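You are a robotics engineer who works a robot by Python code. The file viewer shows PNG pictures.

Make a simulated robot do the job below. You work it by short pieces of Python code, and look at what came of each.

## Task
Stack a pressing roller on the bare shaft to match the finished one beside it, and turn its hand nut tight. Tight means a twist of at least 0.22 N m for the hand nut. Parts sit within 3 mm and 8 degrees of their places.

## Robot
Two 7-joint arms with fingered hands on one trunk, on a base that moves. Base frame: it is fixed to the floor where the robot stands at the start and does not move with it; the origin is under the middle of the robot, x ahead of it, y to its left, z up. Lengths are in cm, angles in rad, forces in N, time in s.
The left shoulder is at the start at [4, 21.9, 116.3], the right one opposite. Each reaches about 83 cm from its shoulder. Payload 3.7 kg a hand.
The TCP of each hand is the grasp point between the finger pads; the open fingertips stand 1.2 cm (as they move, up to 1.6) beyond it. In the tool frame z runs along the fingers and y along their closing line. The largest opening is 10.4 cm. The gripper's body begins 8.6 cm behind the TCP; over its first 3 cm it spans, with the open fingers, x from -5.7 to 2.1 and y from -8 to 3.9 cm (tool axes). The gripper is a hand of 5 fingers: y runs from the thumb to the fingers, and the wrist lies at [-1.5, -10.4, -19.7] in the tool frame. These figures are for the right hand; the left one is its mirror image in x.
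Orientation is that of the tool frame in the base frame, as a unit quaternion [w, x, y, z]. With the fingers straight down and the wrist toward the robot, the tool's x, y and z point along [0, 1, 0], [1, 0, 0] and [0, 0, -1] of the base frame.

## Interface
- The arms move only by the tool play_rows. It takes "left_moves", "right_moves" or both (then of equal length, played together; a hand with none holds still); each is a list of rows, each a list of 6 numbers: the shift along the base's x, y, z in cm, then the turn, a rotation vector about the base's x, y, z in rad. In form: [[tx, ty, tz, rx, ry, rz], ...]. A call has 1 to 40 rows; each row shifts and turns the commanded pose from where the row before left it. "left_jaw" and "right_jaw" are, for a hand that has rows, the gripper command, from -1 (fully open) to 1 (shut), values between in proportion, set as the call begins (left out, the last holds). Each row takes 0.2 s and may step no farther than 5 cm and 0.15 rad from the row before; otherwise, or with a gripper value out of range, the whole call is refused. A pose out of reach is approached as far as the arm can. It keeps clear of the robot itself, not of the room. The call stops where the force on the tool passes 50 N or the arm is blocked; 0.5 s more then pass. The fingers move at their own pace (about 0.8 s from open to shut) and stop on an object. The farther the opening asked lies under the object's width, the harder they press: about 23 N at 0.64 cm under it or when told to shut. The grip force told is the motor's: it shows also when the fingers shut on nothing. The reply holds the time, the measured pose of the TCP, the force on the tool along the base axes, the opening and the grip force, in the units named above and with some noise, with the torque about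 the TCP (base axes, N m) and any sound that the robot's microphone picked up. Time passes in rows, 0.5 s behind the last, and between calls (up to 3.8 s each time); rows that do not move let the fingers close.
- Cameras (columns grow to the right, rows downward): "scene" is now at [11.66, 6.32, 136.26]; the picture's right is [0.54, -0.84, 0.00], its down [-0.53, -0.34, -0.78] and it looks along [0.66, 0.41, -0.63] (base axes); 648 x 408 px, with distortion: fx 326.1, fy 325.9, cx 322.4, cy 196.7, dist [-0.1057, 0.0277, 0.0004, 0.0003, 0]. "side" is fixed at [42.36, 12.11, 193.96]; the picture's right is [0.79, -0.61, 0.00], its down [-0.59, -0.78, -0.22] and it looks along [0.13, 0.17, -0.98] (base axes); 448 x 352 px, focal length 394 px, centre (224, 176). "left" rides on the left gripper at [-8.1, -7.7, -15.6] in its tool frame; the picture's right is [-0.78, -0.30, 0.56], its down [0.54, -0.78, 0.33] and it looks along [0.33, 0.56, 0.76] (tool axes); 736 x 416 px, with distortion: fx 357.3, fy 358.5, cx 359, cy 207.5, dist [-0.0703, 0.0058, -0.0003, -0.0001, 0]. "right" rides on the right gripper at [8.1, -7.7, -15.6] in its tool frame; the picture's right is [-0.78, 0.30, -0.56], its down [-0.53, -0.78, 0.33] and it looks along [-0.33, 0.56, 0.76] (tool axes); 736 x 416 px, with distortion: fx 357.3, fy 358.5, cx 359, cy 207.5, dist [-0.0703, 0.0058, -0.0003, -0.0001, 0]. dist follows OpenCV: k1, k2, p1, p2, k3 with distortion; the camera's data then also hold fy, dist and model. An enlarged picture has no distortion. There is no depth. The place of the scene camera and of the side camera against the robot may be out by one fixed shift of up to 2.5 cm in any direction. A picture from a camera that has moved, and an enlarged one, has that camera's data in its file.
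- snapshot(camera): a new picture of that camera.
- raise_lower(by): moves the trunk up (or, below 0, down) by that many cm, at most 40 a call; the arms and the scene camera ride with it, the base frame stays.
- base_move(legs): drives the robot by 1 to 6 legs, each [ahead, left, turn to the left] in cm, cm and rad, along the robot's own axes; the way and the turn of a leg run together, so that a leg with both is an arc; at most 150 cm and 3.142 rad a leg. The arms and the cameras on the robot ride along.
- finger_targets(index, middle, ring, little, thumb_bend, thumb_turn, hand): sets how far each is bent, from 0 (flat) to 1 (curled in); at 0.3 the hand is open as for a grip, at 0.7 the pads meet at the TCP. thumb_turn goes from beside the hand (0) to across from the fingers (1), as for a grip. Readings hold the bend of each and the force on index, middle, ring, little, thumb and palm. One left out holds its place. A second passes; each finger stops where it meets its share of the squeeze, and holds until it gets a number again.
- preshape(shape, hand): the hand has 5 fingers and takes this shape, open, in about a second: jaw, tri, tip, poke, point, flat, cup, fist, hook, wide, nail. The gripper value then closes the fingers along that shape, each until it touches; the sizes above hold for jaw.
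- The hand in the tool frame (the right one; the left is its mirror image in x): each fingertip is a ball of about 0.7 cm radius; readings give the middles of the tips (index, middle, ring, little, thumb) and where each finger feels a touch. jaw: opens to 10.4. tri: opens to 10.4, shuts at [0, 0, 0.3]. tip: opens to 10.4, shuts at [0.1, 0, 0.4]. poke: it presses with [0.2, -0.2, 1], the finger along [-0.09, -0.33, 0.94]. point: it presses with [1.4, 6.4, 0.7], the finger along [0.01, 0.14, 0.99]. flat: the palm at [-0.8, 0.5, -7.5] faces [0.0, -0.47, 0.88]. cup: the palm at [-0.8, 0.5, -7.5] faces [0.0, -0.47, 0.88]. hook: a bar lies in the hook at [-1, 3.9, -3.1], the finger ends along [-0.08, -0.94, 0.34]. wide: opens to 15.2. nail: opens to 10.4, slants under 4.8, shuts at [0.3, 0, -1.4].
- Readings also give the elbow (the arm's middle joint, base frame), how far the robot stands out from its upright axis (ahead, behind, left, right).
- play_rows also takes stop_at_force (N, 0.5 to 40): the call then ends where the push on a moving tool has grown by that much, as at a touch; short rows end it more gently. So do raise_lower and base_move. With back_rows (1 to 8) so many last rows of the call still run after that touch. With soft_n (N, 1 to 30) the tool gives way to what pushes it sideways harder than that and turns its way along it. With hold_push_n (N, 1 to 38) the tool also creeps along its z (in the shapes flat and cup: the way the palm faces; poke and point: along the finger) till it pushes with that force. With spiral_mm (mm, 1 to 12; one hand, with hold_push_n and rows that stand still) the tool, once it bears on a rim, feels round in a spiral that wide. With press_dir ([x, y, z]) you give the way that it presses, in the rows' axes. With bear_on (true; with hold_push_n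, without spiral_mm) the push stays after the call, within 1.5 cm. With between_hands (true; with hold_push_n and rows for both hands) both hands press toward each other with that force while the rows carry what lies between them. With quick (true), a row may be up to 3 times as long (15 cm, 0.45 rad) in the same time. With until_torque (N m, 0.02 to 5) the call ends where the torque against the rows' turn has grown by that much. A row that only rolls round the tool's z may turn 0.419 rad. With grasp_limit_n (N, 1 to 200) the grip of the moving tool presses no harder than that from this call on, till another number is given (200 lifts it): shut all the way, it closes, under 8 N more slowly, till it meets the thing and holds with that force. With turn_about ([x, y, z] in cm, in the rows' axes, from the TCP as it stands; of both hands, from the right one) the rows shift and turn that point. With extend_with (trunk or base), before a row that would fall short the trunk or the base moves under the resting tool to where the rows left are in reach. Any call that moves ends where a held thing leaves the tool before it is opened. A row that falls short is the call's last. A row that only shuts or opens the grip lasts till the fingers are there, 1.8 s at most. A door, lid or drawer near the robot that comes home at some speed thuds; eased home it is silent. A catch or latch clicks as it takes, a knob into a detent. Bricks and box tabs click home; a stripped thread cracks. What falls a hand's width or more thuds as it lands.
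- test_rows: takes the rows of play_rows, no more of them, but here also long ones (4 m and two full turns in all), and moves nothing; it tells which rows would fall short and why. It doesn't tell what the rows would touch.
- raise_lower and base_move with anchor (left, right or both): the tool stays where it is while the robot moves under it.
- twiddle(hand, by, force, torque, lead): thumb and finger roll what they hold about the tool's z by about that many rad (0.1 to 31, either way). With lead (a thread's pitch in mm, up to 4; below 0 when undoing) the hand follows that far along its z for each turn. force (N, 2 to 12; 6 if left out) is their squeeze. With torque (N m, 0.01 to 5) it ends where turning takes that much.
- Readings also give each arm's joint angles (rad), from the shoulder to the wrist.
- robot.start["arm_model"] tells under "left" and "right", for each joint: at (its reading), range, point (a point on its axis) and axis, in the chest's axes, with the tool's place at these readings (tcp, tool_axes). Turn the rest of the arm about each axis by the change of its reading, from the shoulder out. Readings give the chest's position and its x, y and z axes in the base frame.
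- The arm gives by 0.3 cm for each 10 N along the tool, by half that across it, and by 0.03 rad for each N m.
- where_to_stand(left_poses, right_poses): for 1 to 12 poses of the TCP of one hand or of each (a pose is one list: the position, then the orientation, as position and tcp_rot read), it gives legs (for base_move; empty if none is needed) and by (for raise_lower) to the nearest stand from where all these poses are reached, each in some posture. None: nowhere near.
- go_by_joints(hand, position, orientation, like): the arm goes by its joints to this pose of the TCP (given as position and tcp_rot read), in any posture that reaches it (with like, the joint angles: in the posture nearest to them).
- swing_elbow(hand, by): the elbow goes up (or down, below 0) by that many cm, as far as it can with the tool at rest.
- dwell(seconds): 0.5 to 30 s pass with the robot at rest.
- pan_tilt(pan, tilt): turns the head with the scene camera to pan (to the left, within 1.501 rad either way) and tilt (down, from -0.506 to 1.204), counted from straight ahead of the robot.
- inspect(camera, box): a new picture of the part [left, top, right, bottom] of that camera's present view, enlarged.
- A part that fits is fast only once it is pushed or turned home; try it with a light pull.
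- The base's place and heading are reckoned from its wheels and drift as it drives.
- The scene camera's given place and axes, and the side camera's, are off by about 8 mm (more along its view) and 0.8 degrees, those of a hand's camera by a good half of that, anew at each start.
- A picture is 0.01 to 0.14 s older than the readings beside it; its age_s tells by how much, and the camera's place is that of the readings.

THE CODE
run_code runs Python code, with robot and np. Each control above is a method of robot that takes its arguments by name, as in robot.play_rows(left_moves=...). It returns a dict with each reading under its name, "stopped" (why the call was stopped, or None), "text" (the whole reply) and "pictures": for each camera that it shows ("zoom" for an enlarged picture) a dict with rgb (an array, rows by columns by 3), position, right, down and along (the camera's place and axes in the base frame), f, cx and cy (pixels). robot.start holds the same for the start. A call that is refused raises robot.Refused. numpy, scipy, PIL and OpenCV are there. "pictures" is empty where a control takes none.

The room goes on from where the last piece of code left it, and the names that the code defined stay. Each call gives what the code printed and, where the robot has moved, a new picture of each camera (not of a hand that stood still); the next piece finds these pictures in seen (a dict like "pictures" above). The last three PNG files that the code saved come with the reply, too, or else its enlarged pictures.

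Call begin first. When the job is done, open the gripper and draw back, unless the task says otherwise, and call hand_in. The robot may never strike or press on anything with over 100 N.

Request:
begin()

```text
The code runs in /workdir/runs/start0.
time: 0.0
left_position: [32.63, 39.02, 127.73]
left_tcp_rot: [0.001, 0.707, 0.707, -0.001]
left_ft_force: [0.8, -0.2, 0.5]
left_ft_torque: [0.0, 0.02, 0.0]
left_finger_gap: 10.36
left_gripper_force: 0.1
left_shape: jaw
left_bend: [0.3, 0.3, 0.3, 0.3, 0.3, 0.97]
left_finger forces: [0.0, 0.0, 0.0, 0.1, 0.0, 0.0]
left_fingertips: [[-0.61, 5.76, 0.31], [1.07, 5.89, 0.47], [2.72, 6.0, -0.04], [4.34, 5.65, -1.95], [-0.06, -5.94, 0.14]]
left_joint angles: [0.396, 2.04, 0.372, 1.829, 2.032, -1.541, 0.396]
left_elbow: [0.26, 49.66, 130.68]
right_position: [35.92, 3.51, 125.37]
right_tcp_rot: [0.0, 0.707, 0.707, -0.001]
right_ft_force: [0.3, -1.2, 0.3]
right_ft_torque: [0.02, 0.01, -0.02]
right_finger_gap: 10.36
right_gripper_force: 0.2
right_shape: jaw
right_bend: [0.3, 0.3, 0.3, 0.3, 0.3, 0.97]
right_finger forces: [0.0, 0.0, 0.0, 0.0, 0.0, 0.0]
right_fingertips: [[0.56, 5.85, 0.29], [-1.08, 5.86, 0.41], [-2.87, 5.91, -0.06], [-4.28, 5.71, -1.89], [0.01, -5.94, 0.21]]
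right_joint angles: [2.215, 0.18, -1.236, 1.71, -1.524, 1.902, -1.604]
right_elbow: [28.85, -25.87, 135.9]
trunk travel left (down, up): [-40.0, 7.1]
robot x, y, heading: [-0.46, -0.05, -0.003]
stands out: [43.5, 34.4, 57.7, 31.6]
chest position: [0.2, 0.13, 116.22]
chest axes: [[1.0, 0.0, -0.0007], [0.0, 1.0, -0.0019], [0.0007, 0.0019, 1.0]]
head pan, tilt: [0.564, 0.682]
at 0 s; pictures: scene, right, left, side
```

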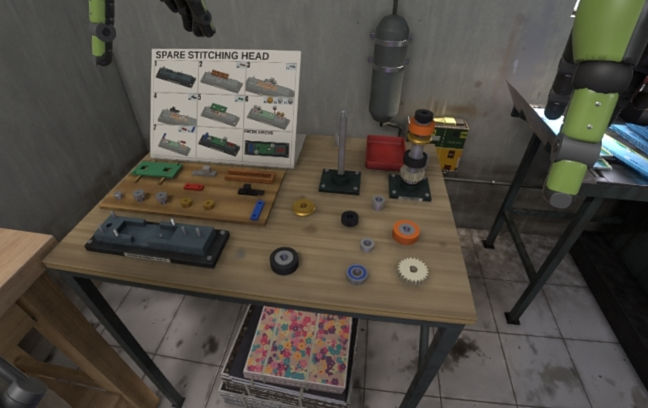

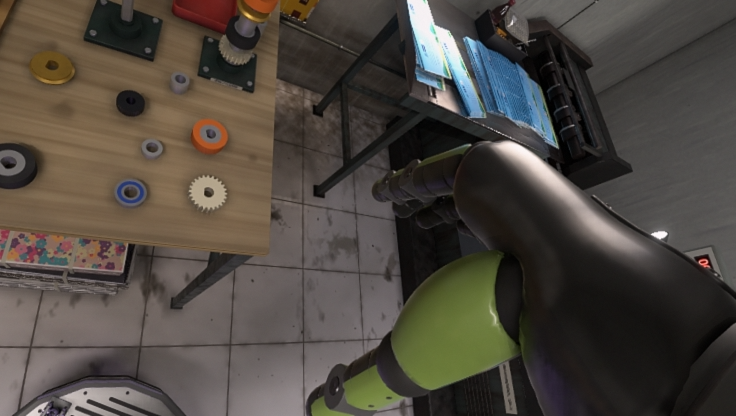

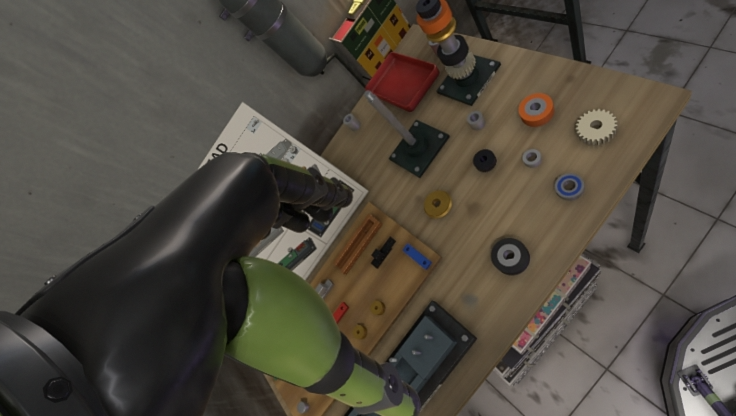

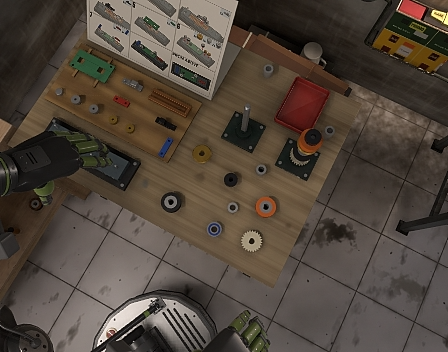

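```python
import numpy as np, cv2
from PIL import Image
print(robot.start.keys())
for k,v in robot.start['pictures'].items():
    print(k,{a:(b if a!='rgb' else b.shape) for a,b in v.items()})
r=robot.inspect(camera='scene',box=[380,95,460,210])
print(r['text'])
Image.fromarray(r['pictures']['zoom']['rgb']).save('a.png')
r=robot.inspect(camera='scene',box=[260,180,440,300])
Image.fromarray(r['pictures']['zoom']['rgb']).save('b.png')
r=robot.inspect(camera='side',box=[150,50,350,260])
Image.fromarray(r['pictures']['zoom']['rgb']).save('c.png')
print(robot.start['arm_model'])
```

```text
dict_keys(['stopped', 'text', 'time', 'left_position', 'left_tcp_rot', 'left_ft_force', 'left_ft_torque', 'left_finger_gap', 'left_gripper_force', 'left_shape', 'left_bend', 'left_finger forces', 'left_fingertips', 'left_joint angles', 'left_elbow', 'right_position', 'right_tcp_rot', 'right_ft_force', 'right_ft_torque', 'right_finger_gap', 'right_gripper_force', 'right_shape', 'right_bend', 'right_finger forces', 'right_fingertips', 'right_joint angles', 'right_elbow', 'trunk travel left (down, up)', 'robot x, y, heading', 'stands out', 'chest position', 'chest axes', 'head pan, tilt', 'pictures', 'arm_model'])
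scene {'position': array([ 11.66,   6.32, 136.26]), 'right': array([ 0.535 , -0.8449,  0.0012]), 'down': array([-0.5333, -0.3388, -0.7751]), 'along': array([ 0.6553,  0.414 , -0.6319]), 'f': 326.1, 'cx': 322.4, 'cy': 196.7, 'fy': 325.9, 'dist': array([-0.1057,  0.0277,  0.0004,  0.0003,  0.    ]), 'model': 'radial', 'age_s': 0.04, 'rgb': (408, 648, 3)}
right {'position': array([ 28.19,  11.71, 140.94]), 'right': array([ 0.2969, -0.7757,  0.5569]), 'down': array([-0.7772, -0.5351, -0.3312]), 'along': array([ 0.5549, -0.3345, -0.7618]), 'f': 357.3, 'cx': 359.0, 'cy': 207.5, 'fy': 358.5, 'dist': array([-0.0703,  0.0058, -0.0003, -0.0001,  0.    ]), 'model': 'radial', 'age_s': 0.031, 'rgb': (416, 736, 3)}
left {'position': array([ 24.93,  30.79, 143.21]), 'right': array([-0.2957, -0.7765, -0.5564]), 'down': array([-0.7772,  0.5343, -0.3325]), 'along': array([ 0.5555,  0.3341, -0.7614]), 'f': 357.3, 'cx': 359.0, 'cy': 207.5, 'fy': 358.5, 'dist': array([-0.0703,  0.0058, -0.0003, -0.0001,  0.    ]), 'model': 'radial', 'age_s': 0.031, 'rgb': (416, 736, 3)}
side {'position': array([ 42.36,  12.11, 193.96]), 'right': array([ 0.7945, -0.6073,  0.    ]), 'down': array([-0.5926, -0.7754, -0.218 ]), 'along': array([ 0.1324,  0.1732, -0.9759]), 'f': 394.0, 'cx': 224.0, 'cy': 176.0, 'age_s': 0.044, 'rgb': (352, 448, 3)}
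3.47 times; it has an f, cx and cy of its own
{'left': {'at': [0.39654, 2.03994, 0.37228, 1.82876, 2.03191, -1.54113, 0.39654], 'range': [[-1.15192, 2.96706], [-0.40143, 2.56563], [-2.56563, 2.56563], [0.03491, 2.51327], [-2.86234, 2.86234], [-2.00713, 2.00713], [-3.00197, 3.00197]], 'point': [[3.92, 14.84, 0.09], [3.92, 21.69, 0.1], [2.25, 30.17, 4.09], [-0.16, 49.62, 14.7], [6.94, 47.63, 20.82], [21.95, 39.92, 31.39], [25.26, 39.93, 27.0]], 'axis': [[0.0, -1.0, -0.0019], [0.9222, -0.0007, 0.3868], [0.1749, -0.8911, -0.4187], [0.6568, 0.4224, -0.6246], [-0.7538, 0.3875, -0.5306], [-0.3083, -0.9218, -0.2352], [-0.6024, -0.0022, 0.7982]], 'slides': [False, False, False, False, False, False, False], 'tcp': [32.4, 38.47, 11.66], 'tool_axes': [[0.0, 1.0, 0.0028], [1.0, 0.0, 0.0007], [0.0007, 0.0028, -1.0]]}, 'right': {'at': [2.21412, 0.18047, -1.23517, 1.7099, -1.52402, 1.90223, -1.60378], 'range': [[-1.15192, 2.96706], [-0.40143, 2.56563], [-2.56563, 2.56563], [0.03491, 2.51327], [-2.86234, 2.86234], [-2.00713, 2.00713], [-3.00197, 3.00197]], 'point': [[3.92, -15.29, 0.03], [3.92, -22.14, 0.02], [11.4, -23.86, 5.64], [28.75, -26.01, 19.48], [28.69, -17.26, 23.39], [25.29, 1.54, 28.99], [28.6, 1.55, 24.6]], 'axis': [[0.0, -1.0, -0.0019], [0.6005, 0.0015, -0.7996], [0.7866, -0.1807, 0.5904], [-0.6143, -0.3253, 0.7189], [-0.1706, 0.9443, 0.2815], [-0.7983, 0.035, -0.6012], [0.6016, 0.0022, -0.7988]], 'slides': [False, False, False, False, False, False, False], 'tcp': [35.73, 3.09, 9.27], 'tool_axes': [[0.0003, 1.0, 0.003], [1.0, -0.0003, -0.0002], [-0.0002, 0.003, -1.0]]}}
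at 0 s; pictures: a.png, b.png, c.png
```

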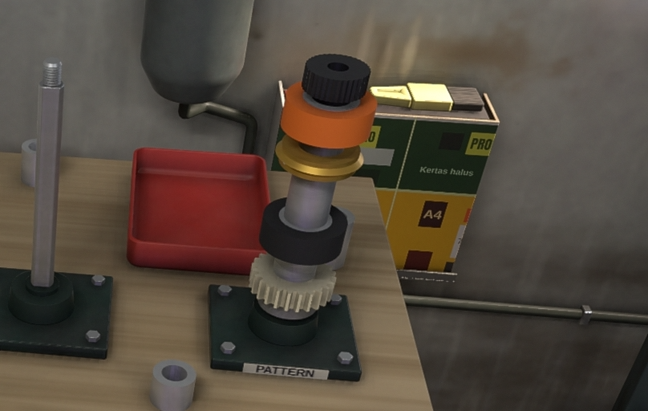

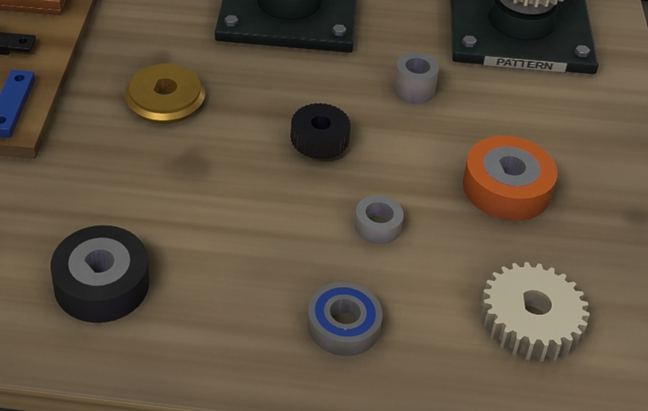

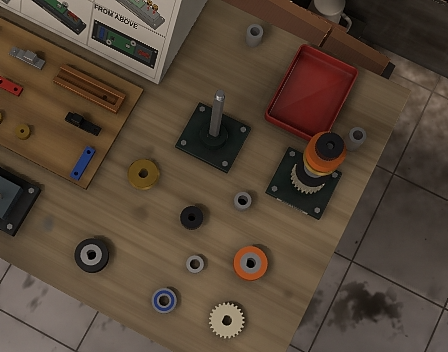

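```python
def zoom(cam,box,name):
    r=robot.inspect(camera=cam,box=[int(b) for b in box])
    p=r['pictures']['zoom']; Image.fromarray(p['rgb']).save(name); return p
z1=zoom('scene',[365,135,470,202],'a.png')
z2=zoom('scene',[365,100,470,167],'b.png')
z3=zoom('right',[160,0,310,95],'c.png')
print({a:(b if a!='rgb' else b.shape) for a,b in z1.items()})
```

```text
{'position': array([ 11.66,   6.32, 136.26]), 'right': array([ 0.535 , -0.8449,  0.0012]), 'down': array([-0.5333, -0.3388, -0.7751]), 'along': array([ 0.6553,  0.414 , -0.6319]), 'f': 1944.8, 'cx': -254.5, 'cy': 378.1, 'age_s': 0.04, 'rgb': (411, 648, 3)}
at 0 s; pictures: a.png, b.png, c.png
```

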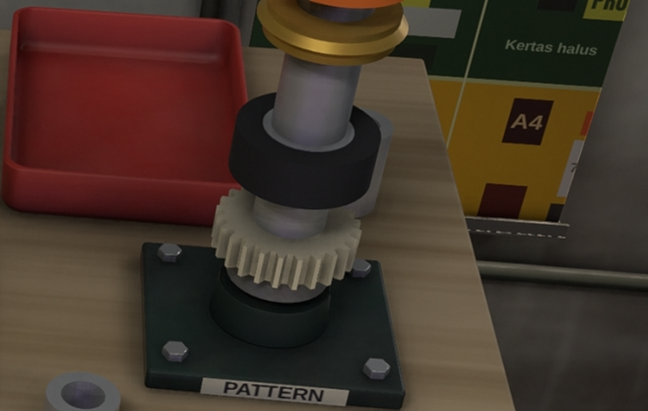

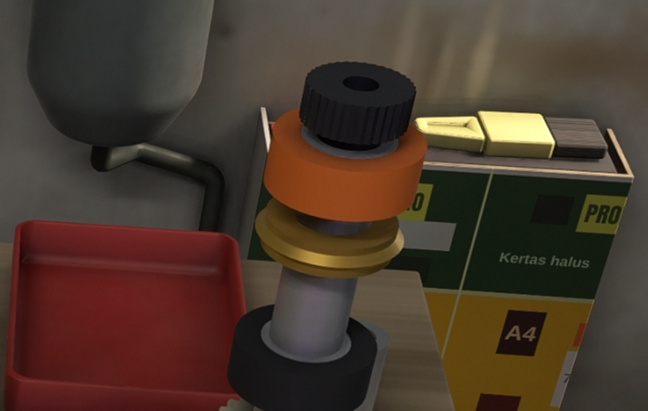

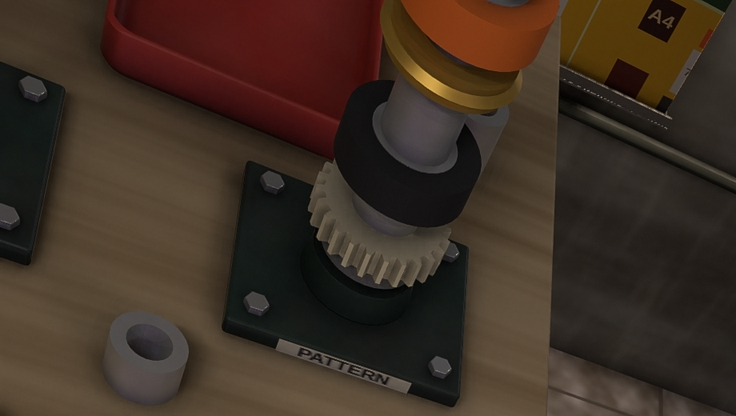

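```python
from scipy.spatial.transform import Rotation as Rot
from scipy.optimize import least_squares
def ray(p,u,v):
    f=p['f']; fy=p.get('fy',f)
    if 'dist' in p and p['dist'] is not None:
        K=np.array([[f,0,p['cx']],[0,fy,p['cy']],[0,0,1]])
        x,y=cv2.undistortPointsIter(np.array([[[u,v]]],float),K,np.array(p['dist'],float),None,None,(3,50,1e-9))[0,0]
    else:
        x=(u-p['cx'])/f; y=(v-p['cy'])/fy
    d=x*np.array(p['right'])+y*np.array(p['down'])+np.array(p['along'])
    return np.array(p['position'],float),d/np.linalg.norm(d)
def proj(p,P):
    P=np.atleast_2d(P)-np.array(p['position'])
    z=P@np.array(p['along']); x=P@np.array(p['right'])/z; y=P@np.array(p['down'])/z
    if 'dist' in p and p['dist'] is not None:
        k1,k2,p1,p2,k3=p['dist']; r2=x*x+y*y; g=1+k1*r2+k2*r2**2+k3*r2**3
        x,y=x*g+2*p1*x*y+p2*(r2+2*x*x), y*g+p1*(r2+2*y*y)+2*p2*x*y
    return np.stack([p['cx']+p['f']*x,p['cy']+p.get('fy',p['f'])*y],-1)
def tri(obs):
    A=np.zeros((3,3));b=np.zeros(3);rs=[]
    for p,u,v in obs:
        o,d=ray(p,u,v); M=np.eye(3)-np.outer(d,d); A+=M;b+=M@o; rs.append((o,M))
    X=np.linalg.solve(A,b)
    return X,[round(float(np.linalg.norm(M@(X-o))),2) for o,M in rs]
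def onz(p,u,v,z):
    o,d=ray(p,u,v); return o+d*(z-o[2])/d[2]
np.set_printoptions(precision=3,suppress=True,linewidth=160)
S=robot.start['pictures']
pts={'gear':[(413,269),(208,192),(596,125),(252,240)],
'bearing':[(357,272),(131,191),(569,184),(214,228)],
'orange':[(406,229),(210,133),(536,107),(266,206)],
'black':[(284,258),(9,162),(510,255),(171,201)],
'brass':[(304,205),(51,65),(438,203),(202,153)],
'nut':[(350,215),(130,99),(485,158),(231,179)],
's1':[(367,243),(152,146),(532,156),(233,207)],
's2':[(379,199),(180,78),(476,117),(261,168)],
'corner':[(475,319),(269,254),(692,91),(274,287)]}
for k,v in pts.items():
    o=[(S[c],*uv) for c,uv in zip(['scene','right','left','side'],v)]
    print(k,*tri(o),*tri(o[1:3]))
print('shaft top',tri([(S['scene'],343.5,111),(S['left'],369,94),(S['side'],247,105)]))
print('pattern top',tri([(S['scene'],424,112),(S['side'],314,135)]))
print(tri([(S['left'],350,118),(S['side'],268,66)]))
```

```text
gear [52.768 12.851 87.731] [0.54, 0.32, 0.88, 0.75] [54.348 12.893 85.013] [0.04, 0.04]
bearing [46.688 21.363 87.934] [0.45, 0.39, 0.76, 0.75] [47.911 21.687 85.662] [0.01, 0.01]
orange [61.155 17.687 88.652] [0.53, 0.39, 0.83, 0.63] [62.919 17.984 86.253] [0.2, 0.2]
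black [41.671 34.102 88.74 ] [0.28, 0.43, 0.52, 0.61] [42.478 34.735 86.977] [0.09, 0.09]
brass [56.107 39.836 88.601] [0.47, 0.27, 0.6, 0.35] [57.239 40.781 86.636] [0.18, 0.18]
nut [57.932 29.125 89.463] [0.44, 0.32, 0.67, 0.47] [59.147 29.763 87.634] [0.19, 0.19]
s1 [54.039 22.955 88.061] [0.41, 0.43, 0.75, 0.69] [55.416 23.429 85.97 ] [0.13, 0.13]
s2 [66.365 26.399 89.198] [0.61, 0.34, 0.67, 0.38] [67.835 26.91  87.349] [0.27, 0.27]
corner [50.013 -0.338 85.545] [0.3, 0.32, 0.85, 0.8] [51.623 -1.129 82.479] [0.05, 0.05]
shaft top (array([ 69.243,  38.123, 106.259]), [0.71, 0.64, 0.14])
pattern top (array([ 76.405,  22.336, 107.659]), [0.2, 0.2])
(array([86.572, 48.795, 89.253]), [0.14, 0.14])
at 0 s; pictures: none, as the robot has not moved
```

```python
zt=85
for n,(u,v) in {'FL':(44,263),'FR':(475,319),'BR':(430,140)}.items(): print(n,onz(S['scene'],u,v,zt+1.5))
for n,(u,v) in {'FR':(274,287),'BR':(360,103),'F2':(100,192),'sp3':(268,68),'sp4':(329,131),'shaftbase':(243,131),'patbase':(298,160)}.items(): print(n,onz(S['side'],u,v,zt+1))
for n,(u,v) in {'FR':(692,91),'F2':(470,400)}.items(): print(n,onz(S['left'],u,v,zt-1))
z1=zoom('left',[330,60,500,190],'a.png')
z2=zoom('side',[225,55,345,175],'b.png')
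z3=zoom('scene',[300,100,400,200],'c.png')
for j in ['left','right']: print(robot.start[j+'_elbow'])
```

```text
FL [14.492 75.621 86.5  ]
FR [49.391 -0.505 86.5  ]
BR [105.079  25.533  86.5  ]
FR [49.258 -0.62  86.   ]
BR [101.958  24.486  86.   ]
F2 [26.824 48.6   86.   ]
sp3 [87.56  49.575 86.   ]
sp4 [89.11  23.453 86.   ]
shaftbase [69.423 38.501 86.   ]
patbase [76.486 22.227 86.   ]
FR [51.012 -0.332 84.   ]
F2 [26.59  50.884 84.   ]
[0.26, 49.66, 130.68]
[28.85, -25.87, 135.9]
at 0 s; pictures: a.png, b.png, c.png
```

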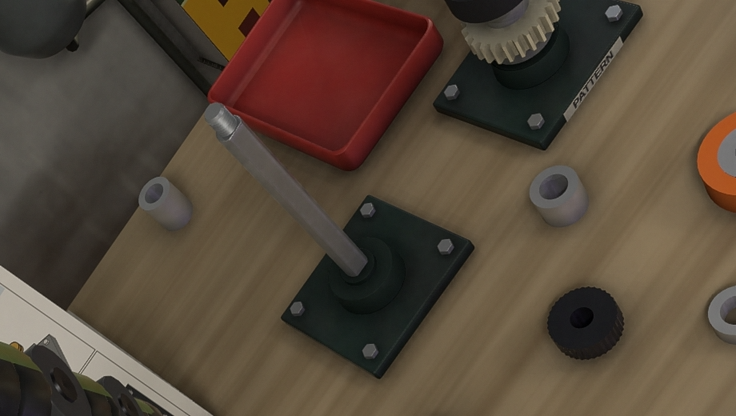

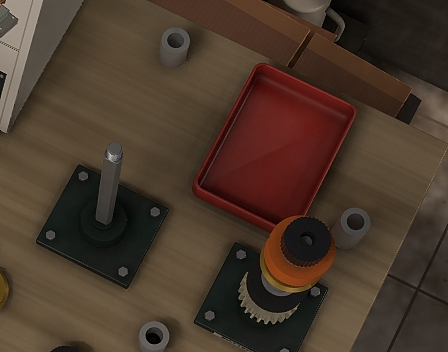

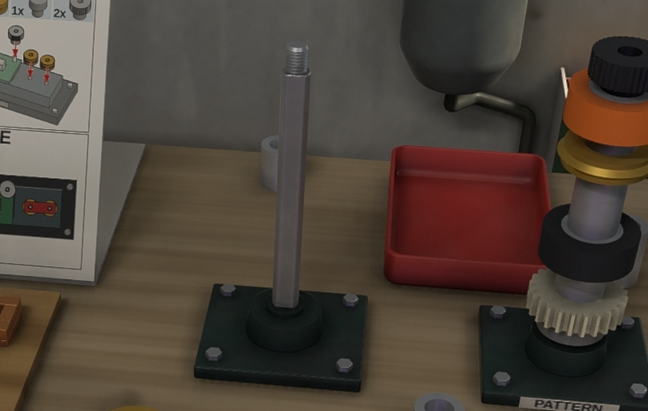

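```python
th=0.435
def al(P): return np.array([P[0]*np.cos(th)+P[1]*np.sin(th),-P[0]*np.sin(th)+P[1]*np.cos(th),P[2]])
X,e=tri([(S['scene'],345,388),(S['right'],124,274),(S['left'],590,261)]); print(al(X),e)
for z in (0,15,30):
    print(z,'crate',al(onz(S['right'],130,288,z)),al(onz(S['left'],600,266,z)),'leg',al(onz(S['right'],176,307,z)),al(onz(S['left'],636,250,z)))
    print('  base',al(onz(S['right'],100,376,z)),al(onz(S['left'],663,380,z)),al(onz(S['side'],180,292,z)))
z1=zoom('right',[0,200,360,416],'a.png')
z2=zoom('left',[420,200,736,416],'b.png')
z3=zoom('side',[0,200,300,352],'c.png')
```

```text
[51.986 -1.425 28.014] [0.21, 0.62, 0.42]
0 crate [51.995 -4.126  0.   ] [53.049 -6.179  0.   ] leg [ 46.178 -19.316   0.   ] [ 47.174 -16.908   0.   ]
  base [24.625  0.793  0.   ] [20.738 13.337  0.   ] [22.399  5.563  0.   ]
15 crate [49.707 -3.821 15.   ] [51.219 -3.707 15.   ] leg [ 44.51  -17.395  15.   ] [ 45.96  -13.312  15.   ]
  base [25.25   0.574 15.   ] [22.293 13.765 15.   ] [24.032  4.602 15.   ]
30 crate [47.42  -3.516 30.   ] [49.39  -1.236 30.   ] leg [ 42.841 -15.473  30.   ] [44.746 -9.717 30.   ]
  base [25.876  0.356 30.   ] [23.848 14.192 30.   ] [25.665  3.64  30.   ]
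at 0 s; pictures: a.png, b.png, c.png
```

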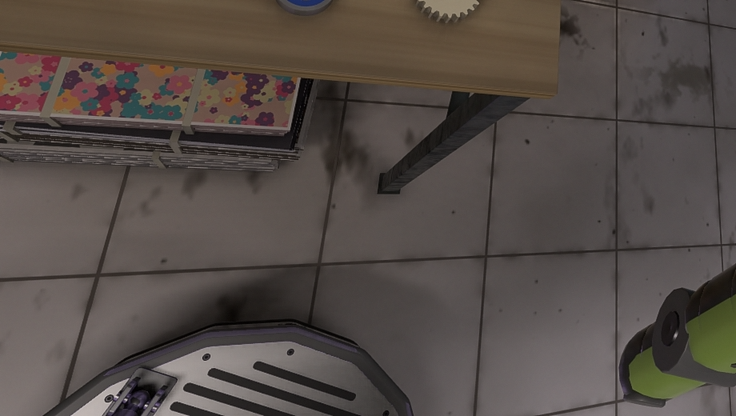

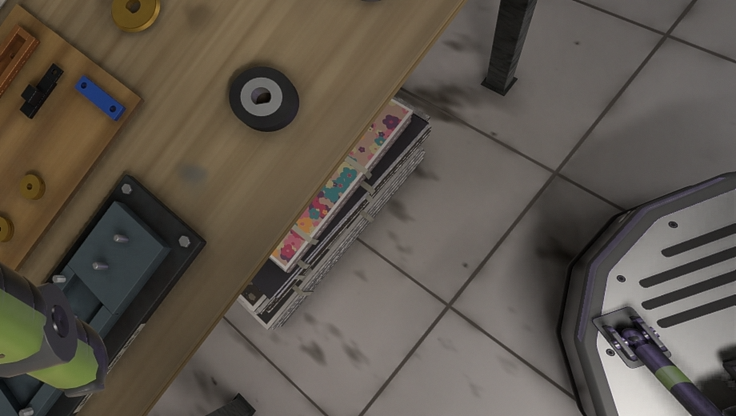

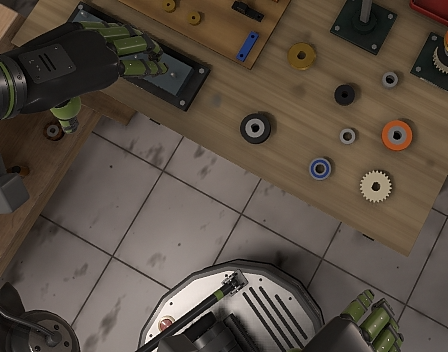

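```python
r=robot.pan_tilt(pan=1.45,tilt=0.6); p=robot.snapshot(camera='scene')['pictures']['scene']; Image.fromarray(p['rgb']).save('a.png')
r=robot.pan_tilt(pan=-1.0,tilt=0.6); p=robot.snapshot(camera='scene')['pictures']['scene']; Image.fromarray(p['rgb']).save('b.png')
r=robot.pan_tilt(pan=0.0,tilt=0.7)
print(r['text'])
```

```text
time: 5.9
left_position: [32.6, 38.87, 127.58]
left_tcp_rot: [0.001, 0.707, 0.707, -0.002]
left_ft_force: [0.2, -1.3, -0.1]
left_ft_torque: [-0.04, 0.02, -0.02]
left_finger_gap: 10.36
left_gripper_force: 0.2
left_shape: jaw
left_bend: [0.3, 0.3, 0.3, 0.3, 0.3, 0.97]
left_finger forces: [0.0, 0.0, 0.0, 0.0, 0.2, 0.0]
left_fingertips: [[-0.61, 5.76, 0.31], [1.07, 5.89, 0.47], [2.72, 6.0, -0.04], [4.34, 5.65, -1.95], [-0.06, -5.94, 0.14]]
left_joint angles: [0.394, 2.04, 0.372, 1.827, 2.032, -1.539, 0.396]
left_elbow: [-0.01, 49.72, 130.81]
right_position: [35.91, 3.51, 125.4]
right_tcp_rot: [0.0, 0.707, 0.707, -0.001]
right_ft_force: [-0.9, -0.4, -0.3]
right_ft_torque: [0.04, 0.01, -0.04]
right_finger_gap: 10.36
right_gripper_force: 0.0
right_shape: jaw
right_bend: [0.3, 0.3, 0.3, 0.3, 0.3, 0.97]
right_finger forces: [0.0, 0.0, 0.0, 0.1, 0.0, 0.0]
right_fingertips: [[0.56, 5.85, 0.29], [-1.08, 5.86, 0.41], [-2.87, 5.91, -0.06], [-4.28, 5.71, -1.89], [0.01, -5.94, 0.21]]
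right_joint angles: [2.215, 0.18, -1.236, 1.709, -1.524, 1.904, -1.606]
right_elbow: [28.85, -25.71, 135.77]
trunk travel left (down, up): [-40.0, 7.1]
robot x, y, heading: [-0.46, -0.05, -0.003]
stands out: [43.5, 34.4, 57.6, 31.6]
chest position: [0.2, 0.13, 116.22]
chest axes: [[1.0, 0.0, -0.0007], [0.0, 1.0, -0.0019], [0.0007, 0.0019, 1.0]]
head pan, tilt: [-0.002, 0.702]
at 6 s; pictures: scene, side, a.png, b.png
```

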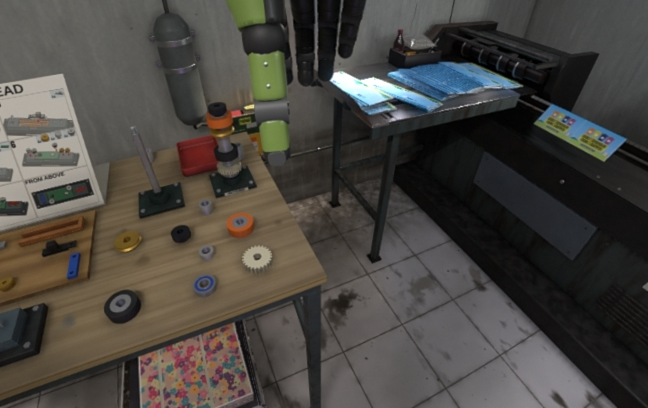

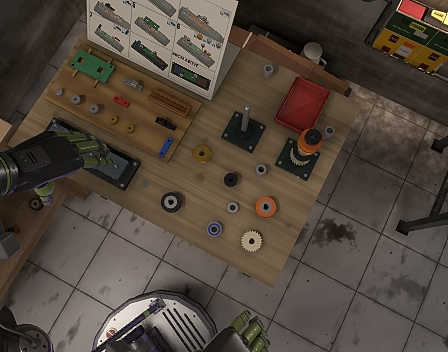

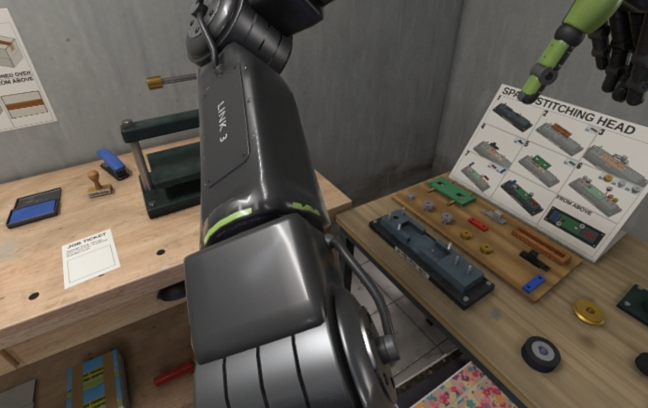

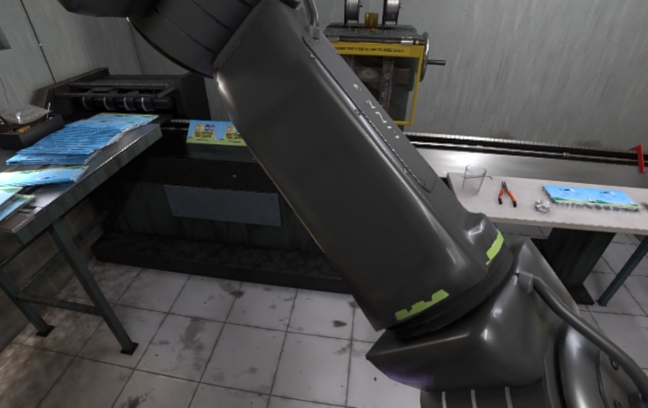

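```python
r=robot.base_move(legs=[[0,0,0.438],[13.5,2.8,0]])
print(r['text'])
```

```text
time: 9.1
left_position: [23.64, 57.86, 127.66]
left_tcp_rot: [0.001, 0.532, 0.847, -0.001]
left_ft_force: [-0.1, 0.5, -0.7]
left_ft_torque: [0.01, 0.04, -0.02]
left_finger_gap: 10.35
left_gripper_force: 0.0
left_shape: jaw
left_bend: [0.3, 0.3, 0.3, 0.3, 0.3, 0.97]
left_finger forces: [0.0, 0.0, 0.0, 0.0, 0.0, 0.0]
left_fingertips: [[-0.61, 5.76, 0.31], [1.07, 5.89, 0.47], [2.72, 6.0, -0.04], [4.34, 5.65, -1.95], [-0.06, -5.94, 0.14]]
left_joint angles: [0.394, 2.04, 0.372, 1.827, 2.033, -1.541, 0.396]
left_elbow: [-10.56, 53.73, 130.82]
right_position: [41.88, 27.33, 125.34]
right_tcp_rot: [-0.001, 0.533, 0.846, -0.003]
right_ft_force: [-0.7, -0.2, -0.3]
right_ft_torque: [0.01, 0.03, -0.03]
right_finger_gap: 10.39
right_gripper_force: 0.1
right_shape: jaw
right_bend: [0.3, 0.3, 0.3, 0.3, 0.3, 0.97]
right_finger forces: [0.0, 0.0, 0.1, 0.0, 0.1, 0.0]
right_fingertips: [[0.56, 5.85, 0.29], [-1.08, 5.86, 0.41], [-2.87, 5.91, -0.06], [-4.28, 5.71, -1.89], [0.01, -5.94, 0.21]]
right_joint angles: [2.215, 0.18, -1.236, 1.707, -1.524, 1.904, -1.606]
right_elbow: [48.32, -2.34, 135.77]
trunk travel left (down, up): [-40.0, 7.1]
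robot x, y, heading: [11.26, 8.52, 0.45]
stands out: [43.7, 34.4, 57.7, 31.5]
chest position: [11.08, 8.8, 116.16]
chest axes: [[0.9015, 0.4328, -0.002], [-0.4328, 0.9015, -0.0021], [0.0009, 0.0028, 1.0]]
head pan, tilt: [-0.002, 0.702]
at 9 s; pictures: scene, right, left, side
```

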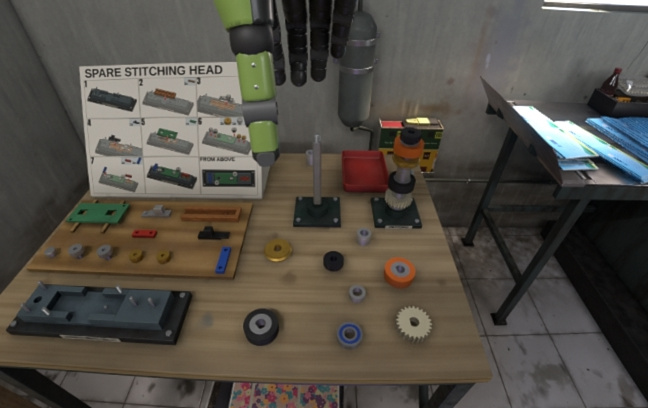

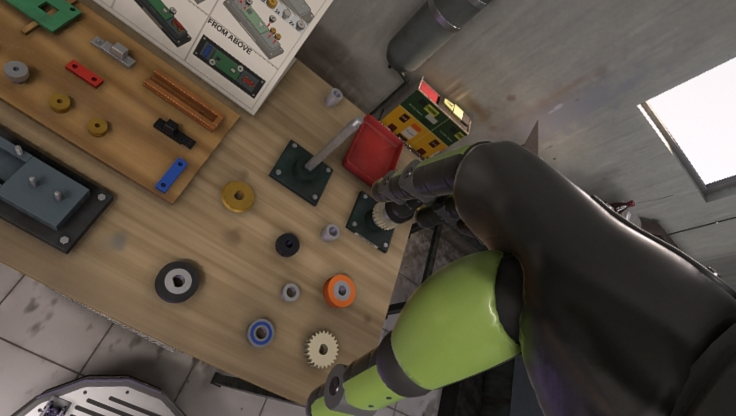

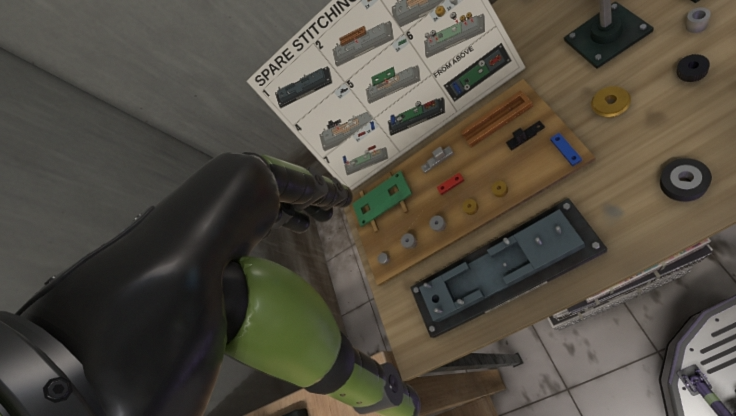

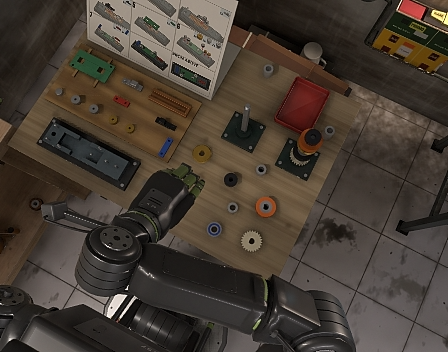

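```python
th=0.45
RW=Rot.from_euler('z',th).as_matrix()   # W->base
def toW(P): return np.asarray(P,float)@RW
def toB(P): return np.asarray(P,float)@RW.T
def q2R(q): return Rot.from_quat([q[1],q[2],q[3],q[0]]).as_matrix()
def R2q(R):
    q=Rot.from_matrix(R).as_quat(); return [float(q[3]),float(q[0]),float(q[1]),float(q[2])]
last=r
def upd(r):
    global last
    if 'right_position' in r: last=r
    return r
def pose(h,r=None):
    r=r or last
    return toW(r[h+'_position']), RW.T@q2R(r[h+'_tcp_rot'])
def picW(p):
    q=dict(p)
    for k in ('position','right','down','along'): q[k]=toW(p[k])
    return q
RD=np.array([[0,1,0],[1,0,0],[0,0,-1.]])
def Rz(a): return Rot.from_euler('z',a,degrees=True).as_matrix()
def Rx(a): return Rot.from_euler('x',a,degrees=True).as_matrix()
def Ry(a): return Rot.from_euler('y',a,degrees=True).as_matrix()
def show(h,r=None):
    r=r or last; p,R=pose(h,r)
    print(h,'t',r['time'],'p',p.round(2),'y',R[:,1].round(3),'z',R[:,2].round(3),'F',toW(r[h+'_ft_force']).round(1),'T',toW(r[h+'_ft_torque']).round(2),'gap',r[h+'_finger_gap'],'ff',r[h+'_finger forces'],'stop',r['stopped'])
for s in ['tri','tip','nail']:
    r=upd(robot.preshape(shape=s,hand='right')); print(s,r['right_fingertips'],r['right_bend'],r['right_finger_gap'])
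    for j in (0.0,0.5):
        r=upd(robot.play_rows(right_moves=[[0]*6]*3,right_jaw=j)); print('  ',j,r['right_fingertips'],r['right_bend'],r['right_finger_gap'])
    p=robot.snapshot(camera='right')['pictures']['right']; Image.fromarray(p['rgb']).save(s+'.png')
show('right');show('left')
print(r['text'])
```

```text
tri [[0.78, 5.8, 0.27], [-0.97, 5.91, 0.38], [-2.45, -0.69, -5.09], [-3.65, -0.85, -5.54], [0.01, -5.94, 0.21]] [0.31, 0.3, 0.92, 0.93, 0.3, 0.97] 10.22
   0.0 [[0.98, 3.29, 0.39], [-0.9, 3.34, 0.45], [-2.52, -0.65, -5.48], [-3.63, -0.83, -6.12], [-0.04, -3.45, 0.26]] [0.5, 0.5, 0.95, 0.96, 0.5, 1.0] 5.17
   0.5 [[0.85, 2.03, 0.37], [-0.9, 2.06, 0.38], [-2.52, -0.65, -5.48], [-3.53, -0.81, -6.2], [0.0, -2.09, 0.34]] [0.6, 0.6, 0.95, 0.96, 0.61, 1.0] 2.56
tip [[0.11, 5.74, 0.17], [-0.91, -0.24, -4.39], [-2.52, -0.65, -5.48], [-3.53, -0.81, -6.2], [-0.03, -5.89, 0.15]] [0.3, 0.91, 0.95, 0.96, 0.33, 0.98] 9.94
   0.0 [[-0.04, 3.29, 0.39], [-0.93, -0.38, -4.69], [-2.52, -0.65, -5.48], [-3.7, -0.78, -6.1], [-0.03, -3.35, 0.3]] [0.5, 0.93, 0.95, 0.96, 0.52, 1.0] 5.06
   0.5 [[0.01, 1.87, 0.43], [-0.93, -0.38, -4.69], [-2.45, -0.74, -5.62], [-3.65, -0.82, -6.17], [0.03, -2.06, 0.29]] [0.6, 0.93, 0.95, 0.96, 0.6, 1.0] 2.63
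nail [[0.0, 5.29, 0.43], [-0.93, -0.38, -4.69], [-2.45, -0.74, -5.62], [-3.65, -0.82, -6.17], [-0.04, -5.89, 0.19]] [0.33, 0.93, 0.95, 0.96, 0.34, 0.98] 9.4
   0.0 [[0.05, 3.3, -1.06], [-0.93, -0.38, -4.69], [-2.49, -0.68, -5.52], [-3.66, -0.82, -6.23], [0.05, -3.38, -1.29]] [0.57, 0.93, 0.95, 0.96, 0.38, 1.0] 5.16
   0.5 [[0.21, 2.01, -1.43], [-0.93, -0.38, -4.69], [-2.5, -0.67, -5.63], [-3.62, -0.83, -6.2], [0.23, -2.09, -1.54]] [0.71, 0.93, 0.95, 0.96, 0.5, 1.0] 2.54
right t 22.4 p [ 49.54   6.44 125.55] y [ 1.    -0.004 -0.001] z [-0.001 -0.003 -1.   ] F [ 0.3  0.5 -0.7] T [ 0.   -0.07  0.02] gap 2.54 ff [0.0, 0.0, 0.0, 0.1, 0.1, 0.0] stop None
left t 22.4 p [ 46.26  41.89 127.69] y [ 1.    -0.001  0.001] z [ 0.001 -0.002 -1.   ] F [-0.1  0.5  0.3] T [ 0.03 -0.01 -0.04] gap 10.35 ff [0.0, 0.1, 0.1, 0.1, 0.0, 0.0] stop None
time: 22.4
left_position: [23.44, 57.84, 127.69]
left_tcp_rot: [0.001, 0.532, 0.847, 0.0]
left_ft_force: [-0.3, 0.4, 0.3]
left_mean force: [0.0, -0.01, 0.2]
left_ft_torque: [0.03, 0.0, -0.04]
left_finger_gap: 10.35
left_gripper_force: 0.1
left_shape: jaw
left_bend: [0.3, 0.3, 0.3, 0.3, 0.3, 0.97]
left_finger forces: [0.0, 0.1, 0.1, 0.1, 0.0, 0.0]
left_fingertips: [[-0.61, 5.76, 0.31], [1.07, 5.89, 0.47], [2.72, 6.0, -0.04], [4.34, 5.65, -1.95], [-0.06, -5.94, 0.14]]
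left_joint angles: [0.396, 2.04, 0.372, 1.827, 2.033, -1.541, 0.396]
left_elbow: [-10.56, 53.73, 130.82]
right_position: [41.81, 27.35, 125.55]
right_tcp_rot: [0.001, 0.533, 0.846, -0.001]
right_ft_force: [0.0, 0.6, -0.7]
right_mean force: [-0.19, -0.05, -0.04]
right_ft_torque: [0.03, -0.06, 0.02]
right_finger_gap: 2.54
right_gripper_force: 0.1
right_shape: nail
right_bend: [0.71, 0.93, 0.95, 0.96, 0.5, 1.0]
right_finger forces: [0.0, 0.0, 0.0, 0.1, 0.1, 0.0]
right_fingertips: [[0.21, 2.01, -1.43], [-0.93, -0.38, -4.69], [-2.5, -0.67, -5.63], [-3.62, -0.83, -6.2], [0.23, -2.09, -1.54]]
right_joint angles: [2.215, 0.183, -1.234, 1.71, -1.522, 1.904, -1.606]
right_elbow: [48.17, -2.47, 135.93]
right joints allow a turn about the tool's z of: [1.222, -1.396]
trunk travel left (down, up): [-40.0, 7.1]
robot x, y, heading: [11.25, 8.51, 0.451]
stands out: [42.1, 34.4, 57.6, 31.7]
chest position: [10.92, 8.77, 116.26]
chest axes: [[0.9014, 0.433, -0.0007], [-0.433, 0.9014, -0.0019], [-0.0002, 0.002, 1.0]]
head pan, tilt: [-0.002, 0.702]
at 22 s; pictures: scene, right, side, tri.png, tip.png, nail.png
```

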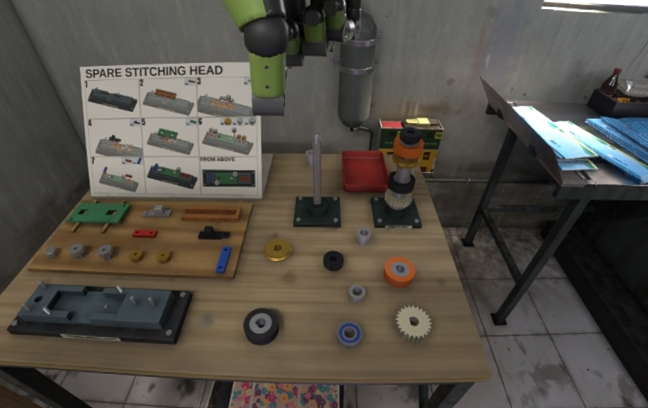

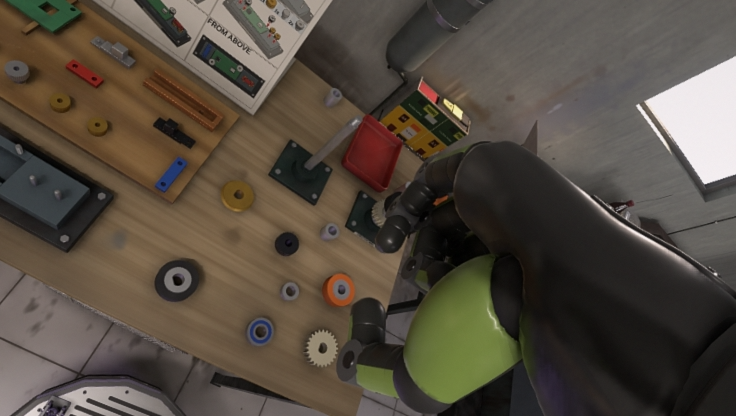

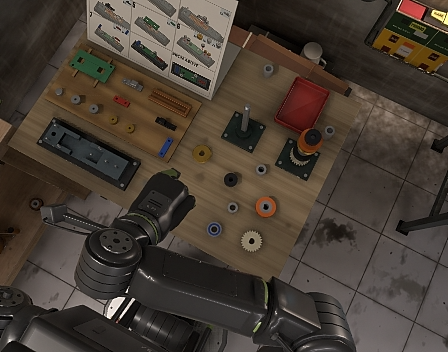

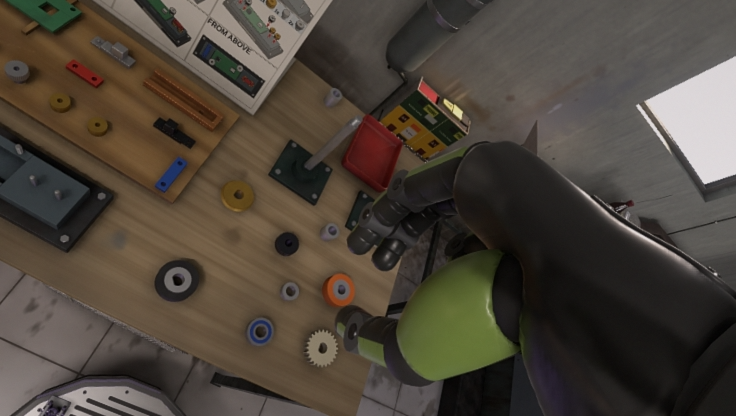

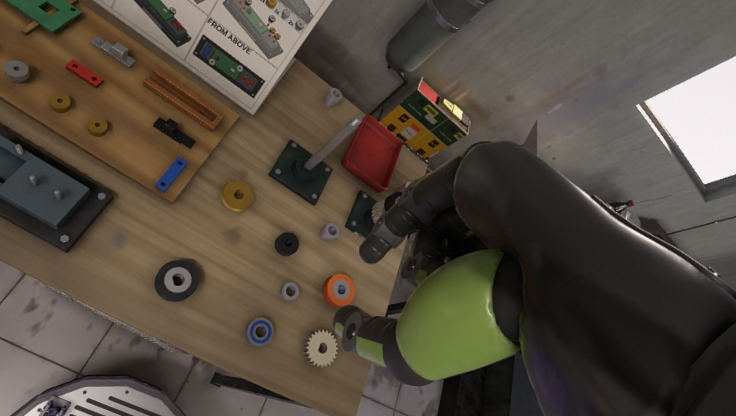

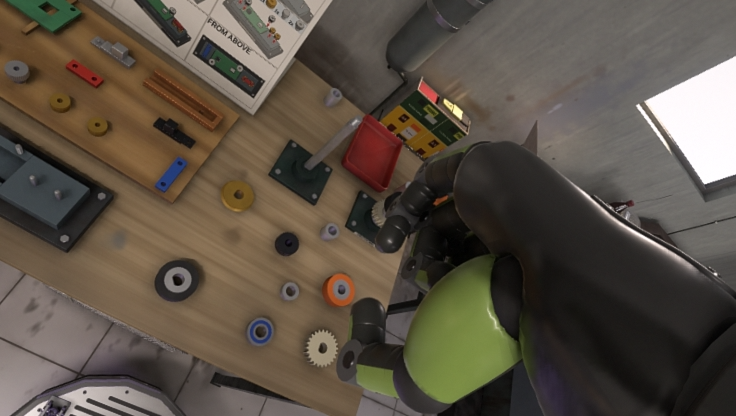

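```python
AM=robot.start['arm_model']
def fk_chest(h,q,full=False):
    m=AM[h]; R=np.eye(3); t=np.zeros(3); pts=[]
    for i in range(7):
        a=np.array(m['axis'][i]); a=a/np.linalg.norm(a); p=np.array(m['point'][i])
        pts.append(R@p+t)
        Ri=Rot.from_rotvec(a*(q[i]-m['at'][i])).as_matrix(); ti=p-Ri@p
        t=R@ti+t; R=R@Ri
    P=R@np.array(m['tcp'])+t; RT=R@np.array(m['tool_axes']).T
    return (P,RT,np.array(pts)) if full else (P,RT)
def chest(r=None):
    r=r or last
    return toW(r['chest position']), RW.T@np.array(r['chest axes']).T
def fk(h,q,dz=0,r=None):
    c,C=chest(r); c=c+[0,0,dz]; P,R,pts=fk_chest(h,q,True); return C@P+c, C@R, pts@C.T+c
def ik(h,P,R,q0,dz=0,w=0.3):
    rg=np.array(AM[h]['range']); mid=rg.mean(1); half=(rg[:,1]-rg[:,0])/2
    def f(q):
        p,Rr,_=fk(h,q,dz); return np.r_[(p-P),30*Rot.from_matrix(Rr@R.T).as_rotvec(),w*((q-mid)/half)**3]
    s=least_squares(f,np.clip(q0,rg[:,0]+0.03,rg[:,1]-0.03),bounds=(rg[:,0]+0.02,rg[:,1]-0.02))
    return s.x,np.linalg.norm(f(s.x)[:6])
for h in ('left','right'):
    p,R,pts=fk(h,last[h+'_joint angles']); print(p,pose(h)[0],pts[[1,3,5]],toW(last[h+'_elbow']))
def rows_to(p0,R0,p1,R1,step=3.0,astep=0.1,nmin=1):
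    d=toB(np.asarray(p1,float)-p0); rv=toB(Rot.from_matrix(R1@R0.T).as_rotvec())
    n=max(nmin,int(np.ceil(np.linalg.norm(d)/step)),int(np.ceil(np.linalg.norm(rv)/astep)))
    return [[float(x) for x in np.r_[d/n,rv/n]] for _ in range(n)]
qn=np.array([0.6,0.7,-0.5,1.4,-0.6,0.3,0.0])
for name,P in {'gear':(55,-12,86),'black':(53,13,86),'shaft':(79.3,4.5,108),'shaftlow':(79.3,4.5,90),'sp3':(100,7,87),'sp4':(91,-17,87)}.items():
    for tn,T in {'down':RD,'roll30':Rx(30)@RD,'y45':Rz(45)@RD,'y45roll30':Rz(45)@Rx(30)@RD,'y-45':Rz(-45)@RD}.items():
        for dz in (0,):
            q,e=ik('right',np.array(P,float),T,qn,dz); print(name,tn,dz,q.round(2),round(e,2),fk('right',q,dz)[2][3].round(0))
```

```text
[ 46.154  41.583 127.837] [ 46.265  41.886 127.69 ] [[ 17.615  24.829 116.316]
 [ 13.614  52.795 130.869]
 [ 35.727  43.124 147.572]] [ 13.862  52.974 130.82 ]
[ 49.371   6.064 125.569] [ 49.544   6.441 125.55 ] [[ 17.519 -19.001 116.319]
 [ 42.328 -22.969 135.787]
 [ 38.958   4.588 145.309]] [ 42.3   -23.176 135.93 ]
gear down 0 [ 1.13  0.87 -1.5   2.27  0.55 -1.45  1.44] 0.0 [ 37. -42. 107.]
gear roll30 0 [ 0.44  1.05 -0.8   2.22  0.69 -0.88  1.23] 0.0 [ 26. -46. 102.]
gear y45 0 [ 0.88  1.   -1.13  2.14  1.   -1.    0.31] 0.0 [ 32. -45. 105.]
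gear y45roll30 0 [ 0.67  0.92 -0.82  1.79  1.66 -1.06 -0.1 ] 0.0 [ 31. -43. 101.]
gear y-45 0 [ 0.2  -0.2  -0.36  2.11 -0.76 -1.94  0.72] 0.01 [ 25. -12.  86.]
black down 0 [ 1.43 -0.02 -1.8   1.81  0.76 -1.59  1.91] 0.0 [ 49. -17. 111.]
black roll30 0 [ 0.75  0.28 -1.26  2.04  0.23 -1.38  1.63] 0.0 [ 39. -26.  94.]
black y45 0 [ 1.17  0.24 -1.52  1.89  0.69 -1.22  0.91] 0.0 [ 46. -25. 104.]
black y45roll30 0 [ 0.94  0.38 -1.24  1.76  1.13 -0.92  0.59] 0.0 [ 42. -29.  99.]
black y-45 0 [ 0.37 -0.38 -0.89  1.58 -0.66 -1.99  1.39] 4.6 [29. -6. 90.]
shaft down 0 [ 1.75  0.02 -1.49  0.87  1.17 -1.33  0.88] 0.0 [ 49. -18. 122.]
shaft roll30 0 [ 1.56  0.29 -1.26  1.15  1.23 -1.07  1.04] 0.0 [ 48. -26. 117.]
shaft y45 0 [ 1.67  0.06 -1.27  0.71  1.49 -1.21 -0.15] 0.0 [ 49. -19. 120.]
shaft y45roll30 0 [ 1.65 -0.09 -0.75  0.14  1.51 -1.39 -0.41] 1.76 [ 49. -15. 120.]
shaft y-45 0 [ 1.78 -0.38 -1.56  0.25  1.04 -1.6   1.36] 0.91 [ 46.  -5. 122.]
shaftlow down 0 [ 1.37  0.04 -1.42  0.94  0.8  -1.18  0.99] 0.0 [ 49. -18. 110.]
shaftlow roll30 0 [ 1.18  0.27 -1.19  1.13  0.94 -0.85  1.01] 0.0 [ 47. -26. 105.]
shaftlow y45 0 [ 1.33  0.09 -1.24  0.79  1.29 -0.97 -0.17] 0.0 [ 49. -20. 109.]
shaftlow y45roll30 0 [ 1.36 -0.09 -0.71  0.14  1.47 -1.19 -0.62] 2.0 [ 49. -15. 111.]
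shaftlow y-45 0 [ 1.44 -0.38 -1.53  0.26  0.8  -1.41  1.52] 0.38 [ 46.  -5. 113.]
sp3 down 0 [ 1.36 -0.27 -1.07  0.13  0.63 -0.66  0.58] 13.61 [ 47.  -9. 111.]
sp3 roll30 0 [ 1.31 -0.18 -0.6   0.13  0.85 -0.52  0.3 ] 12.16 [ 48. -12. 110.]
sp3 y45 0 [ 1.38 -0.18 -1.11  0.13  1.41 -0.65 -0.64] 15.09 [ 48. -12. 111.]
sp3 y45roll30 0 [ 1.36 -0.1  -1.01  0.13  1.75 -0.84 -0.62] 19.37 [ 48. -14. 111.]
sp3 y-45 0 [ 1.34 -0.37 -0.37  0.13 -0.37 -1.    1.38] 16.97 [ 47.  -7. 111.]
sp4 down 0 [ 1.37  0.04 -0.79  0.14  0.73 -0.78  0.09] 2.27 [ 49. -19. 111.]
sp4 roll30 0 [ 1.3   0.17 -0.56  0.13  1.23 -0.8  -0.21] 3.29 [ 48. -23. 110.]
sp4 y45 0 [ 1.37  0.13 -0.73  0.13  1.27 -0.96 -1.  ] 5.8 [ 49. -22. 111.]
sp4 y45roll30 0 [ 1.38  0.23 -1.32  0.13 -0.99  1.15  2.27] 12.18 [ 48. -24. 111.]
sp4 y-45 0 [ 1.36 -0.08 -0.64  0.13  0.03 -1.05  1.13] 4.31 [ 49. -15. 111.]
at 22 s; pictures: none, as the robot has not moved
```

```python
def go(h,P,R=None,step=3.0,astep=0.1,jaw=None,nmin=1,still=0,**kw):
    p0,R0=pose(h); R=R0 if R is None else R
    rows=rows_to(p0,R0,np.array(P,float),R,step,astep,nmin)+[[0.]*6]*still
    r=None
    for i in range(0,len(rows),40):
        a={h+'_moves':rows[i:i+40]}; a.update(kw)
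        if jaw is not None: a[h+'_jaw']=float(jaw)
        r=upd(robot.play_rows(**a))
        if r['stopped']: print('STOP',r['stopped']); break
    return r
def gj(h,P,R,like):
    r=upd(robot.go_by_joints(hand=h,position=[float(x) for x in toB(P)],orientation=R2q(RW@R),like=[float(x) for x in like])); return r
views=[]
def snap(cam,name=None,keep=False):
    r=robot.snapshot(camera=cam); upd(r); p=picW(r['pictures'][cam]); p['cam']=cam
    if cam in('left','right'): p['tcp']=pose(cam)
    if name: Image.fromarray(p['rgb']).save(name)
    if keep: views.append(p)
    return p
r=upd(robot.preshape(shape='tri',hand='right'))
P=np.array([48,-8,124.]); q,e=ik('right',P,Rx(15)@RD,qn); print(q,e)
r=gj('right',P,Rx(15)@RD,q); show('right'); print(r['right_joint angles'],toW(r['right_elbow']))
r=robot.snapshot(camera='right'); print(r.keys(), r['text'])
```

```text
[ 2.315  0.849 -1.361  2.119  1.818 -1.57   1.459] 0.0019781350846492323
right t 29.0 p [ 48.05  -7.93 123.95] y [ 1.     0.    -0.001] z [-0.001  0.259 -0.966] F [-0.2  0.3 -0.1] T [0.03 0.04 0.02] gap 9.64 ff [0.0, 0.1, 0.0, 0.0, 0.0, 0.0] stop None
[2.293, 0.852, -1.332, 2.122, 1.813, -1.588, 1.461] [ 34.045 -41.644 131.24 ]
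dict_keys(['stopped', 'text', 'taken', 'pictures']) taken
at 29 s; pictures: scene, right, side
```

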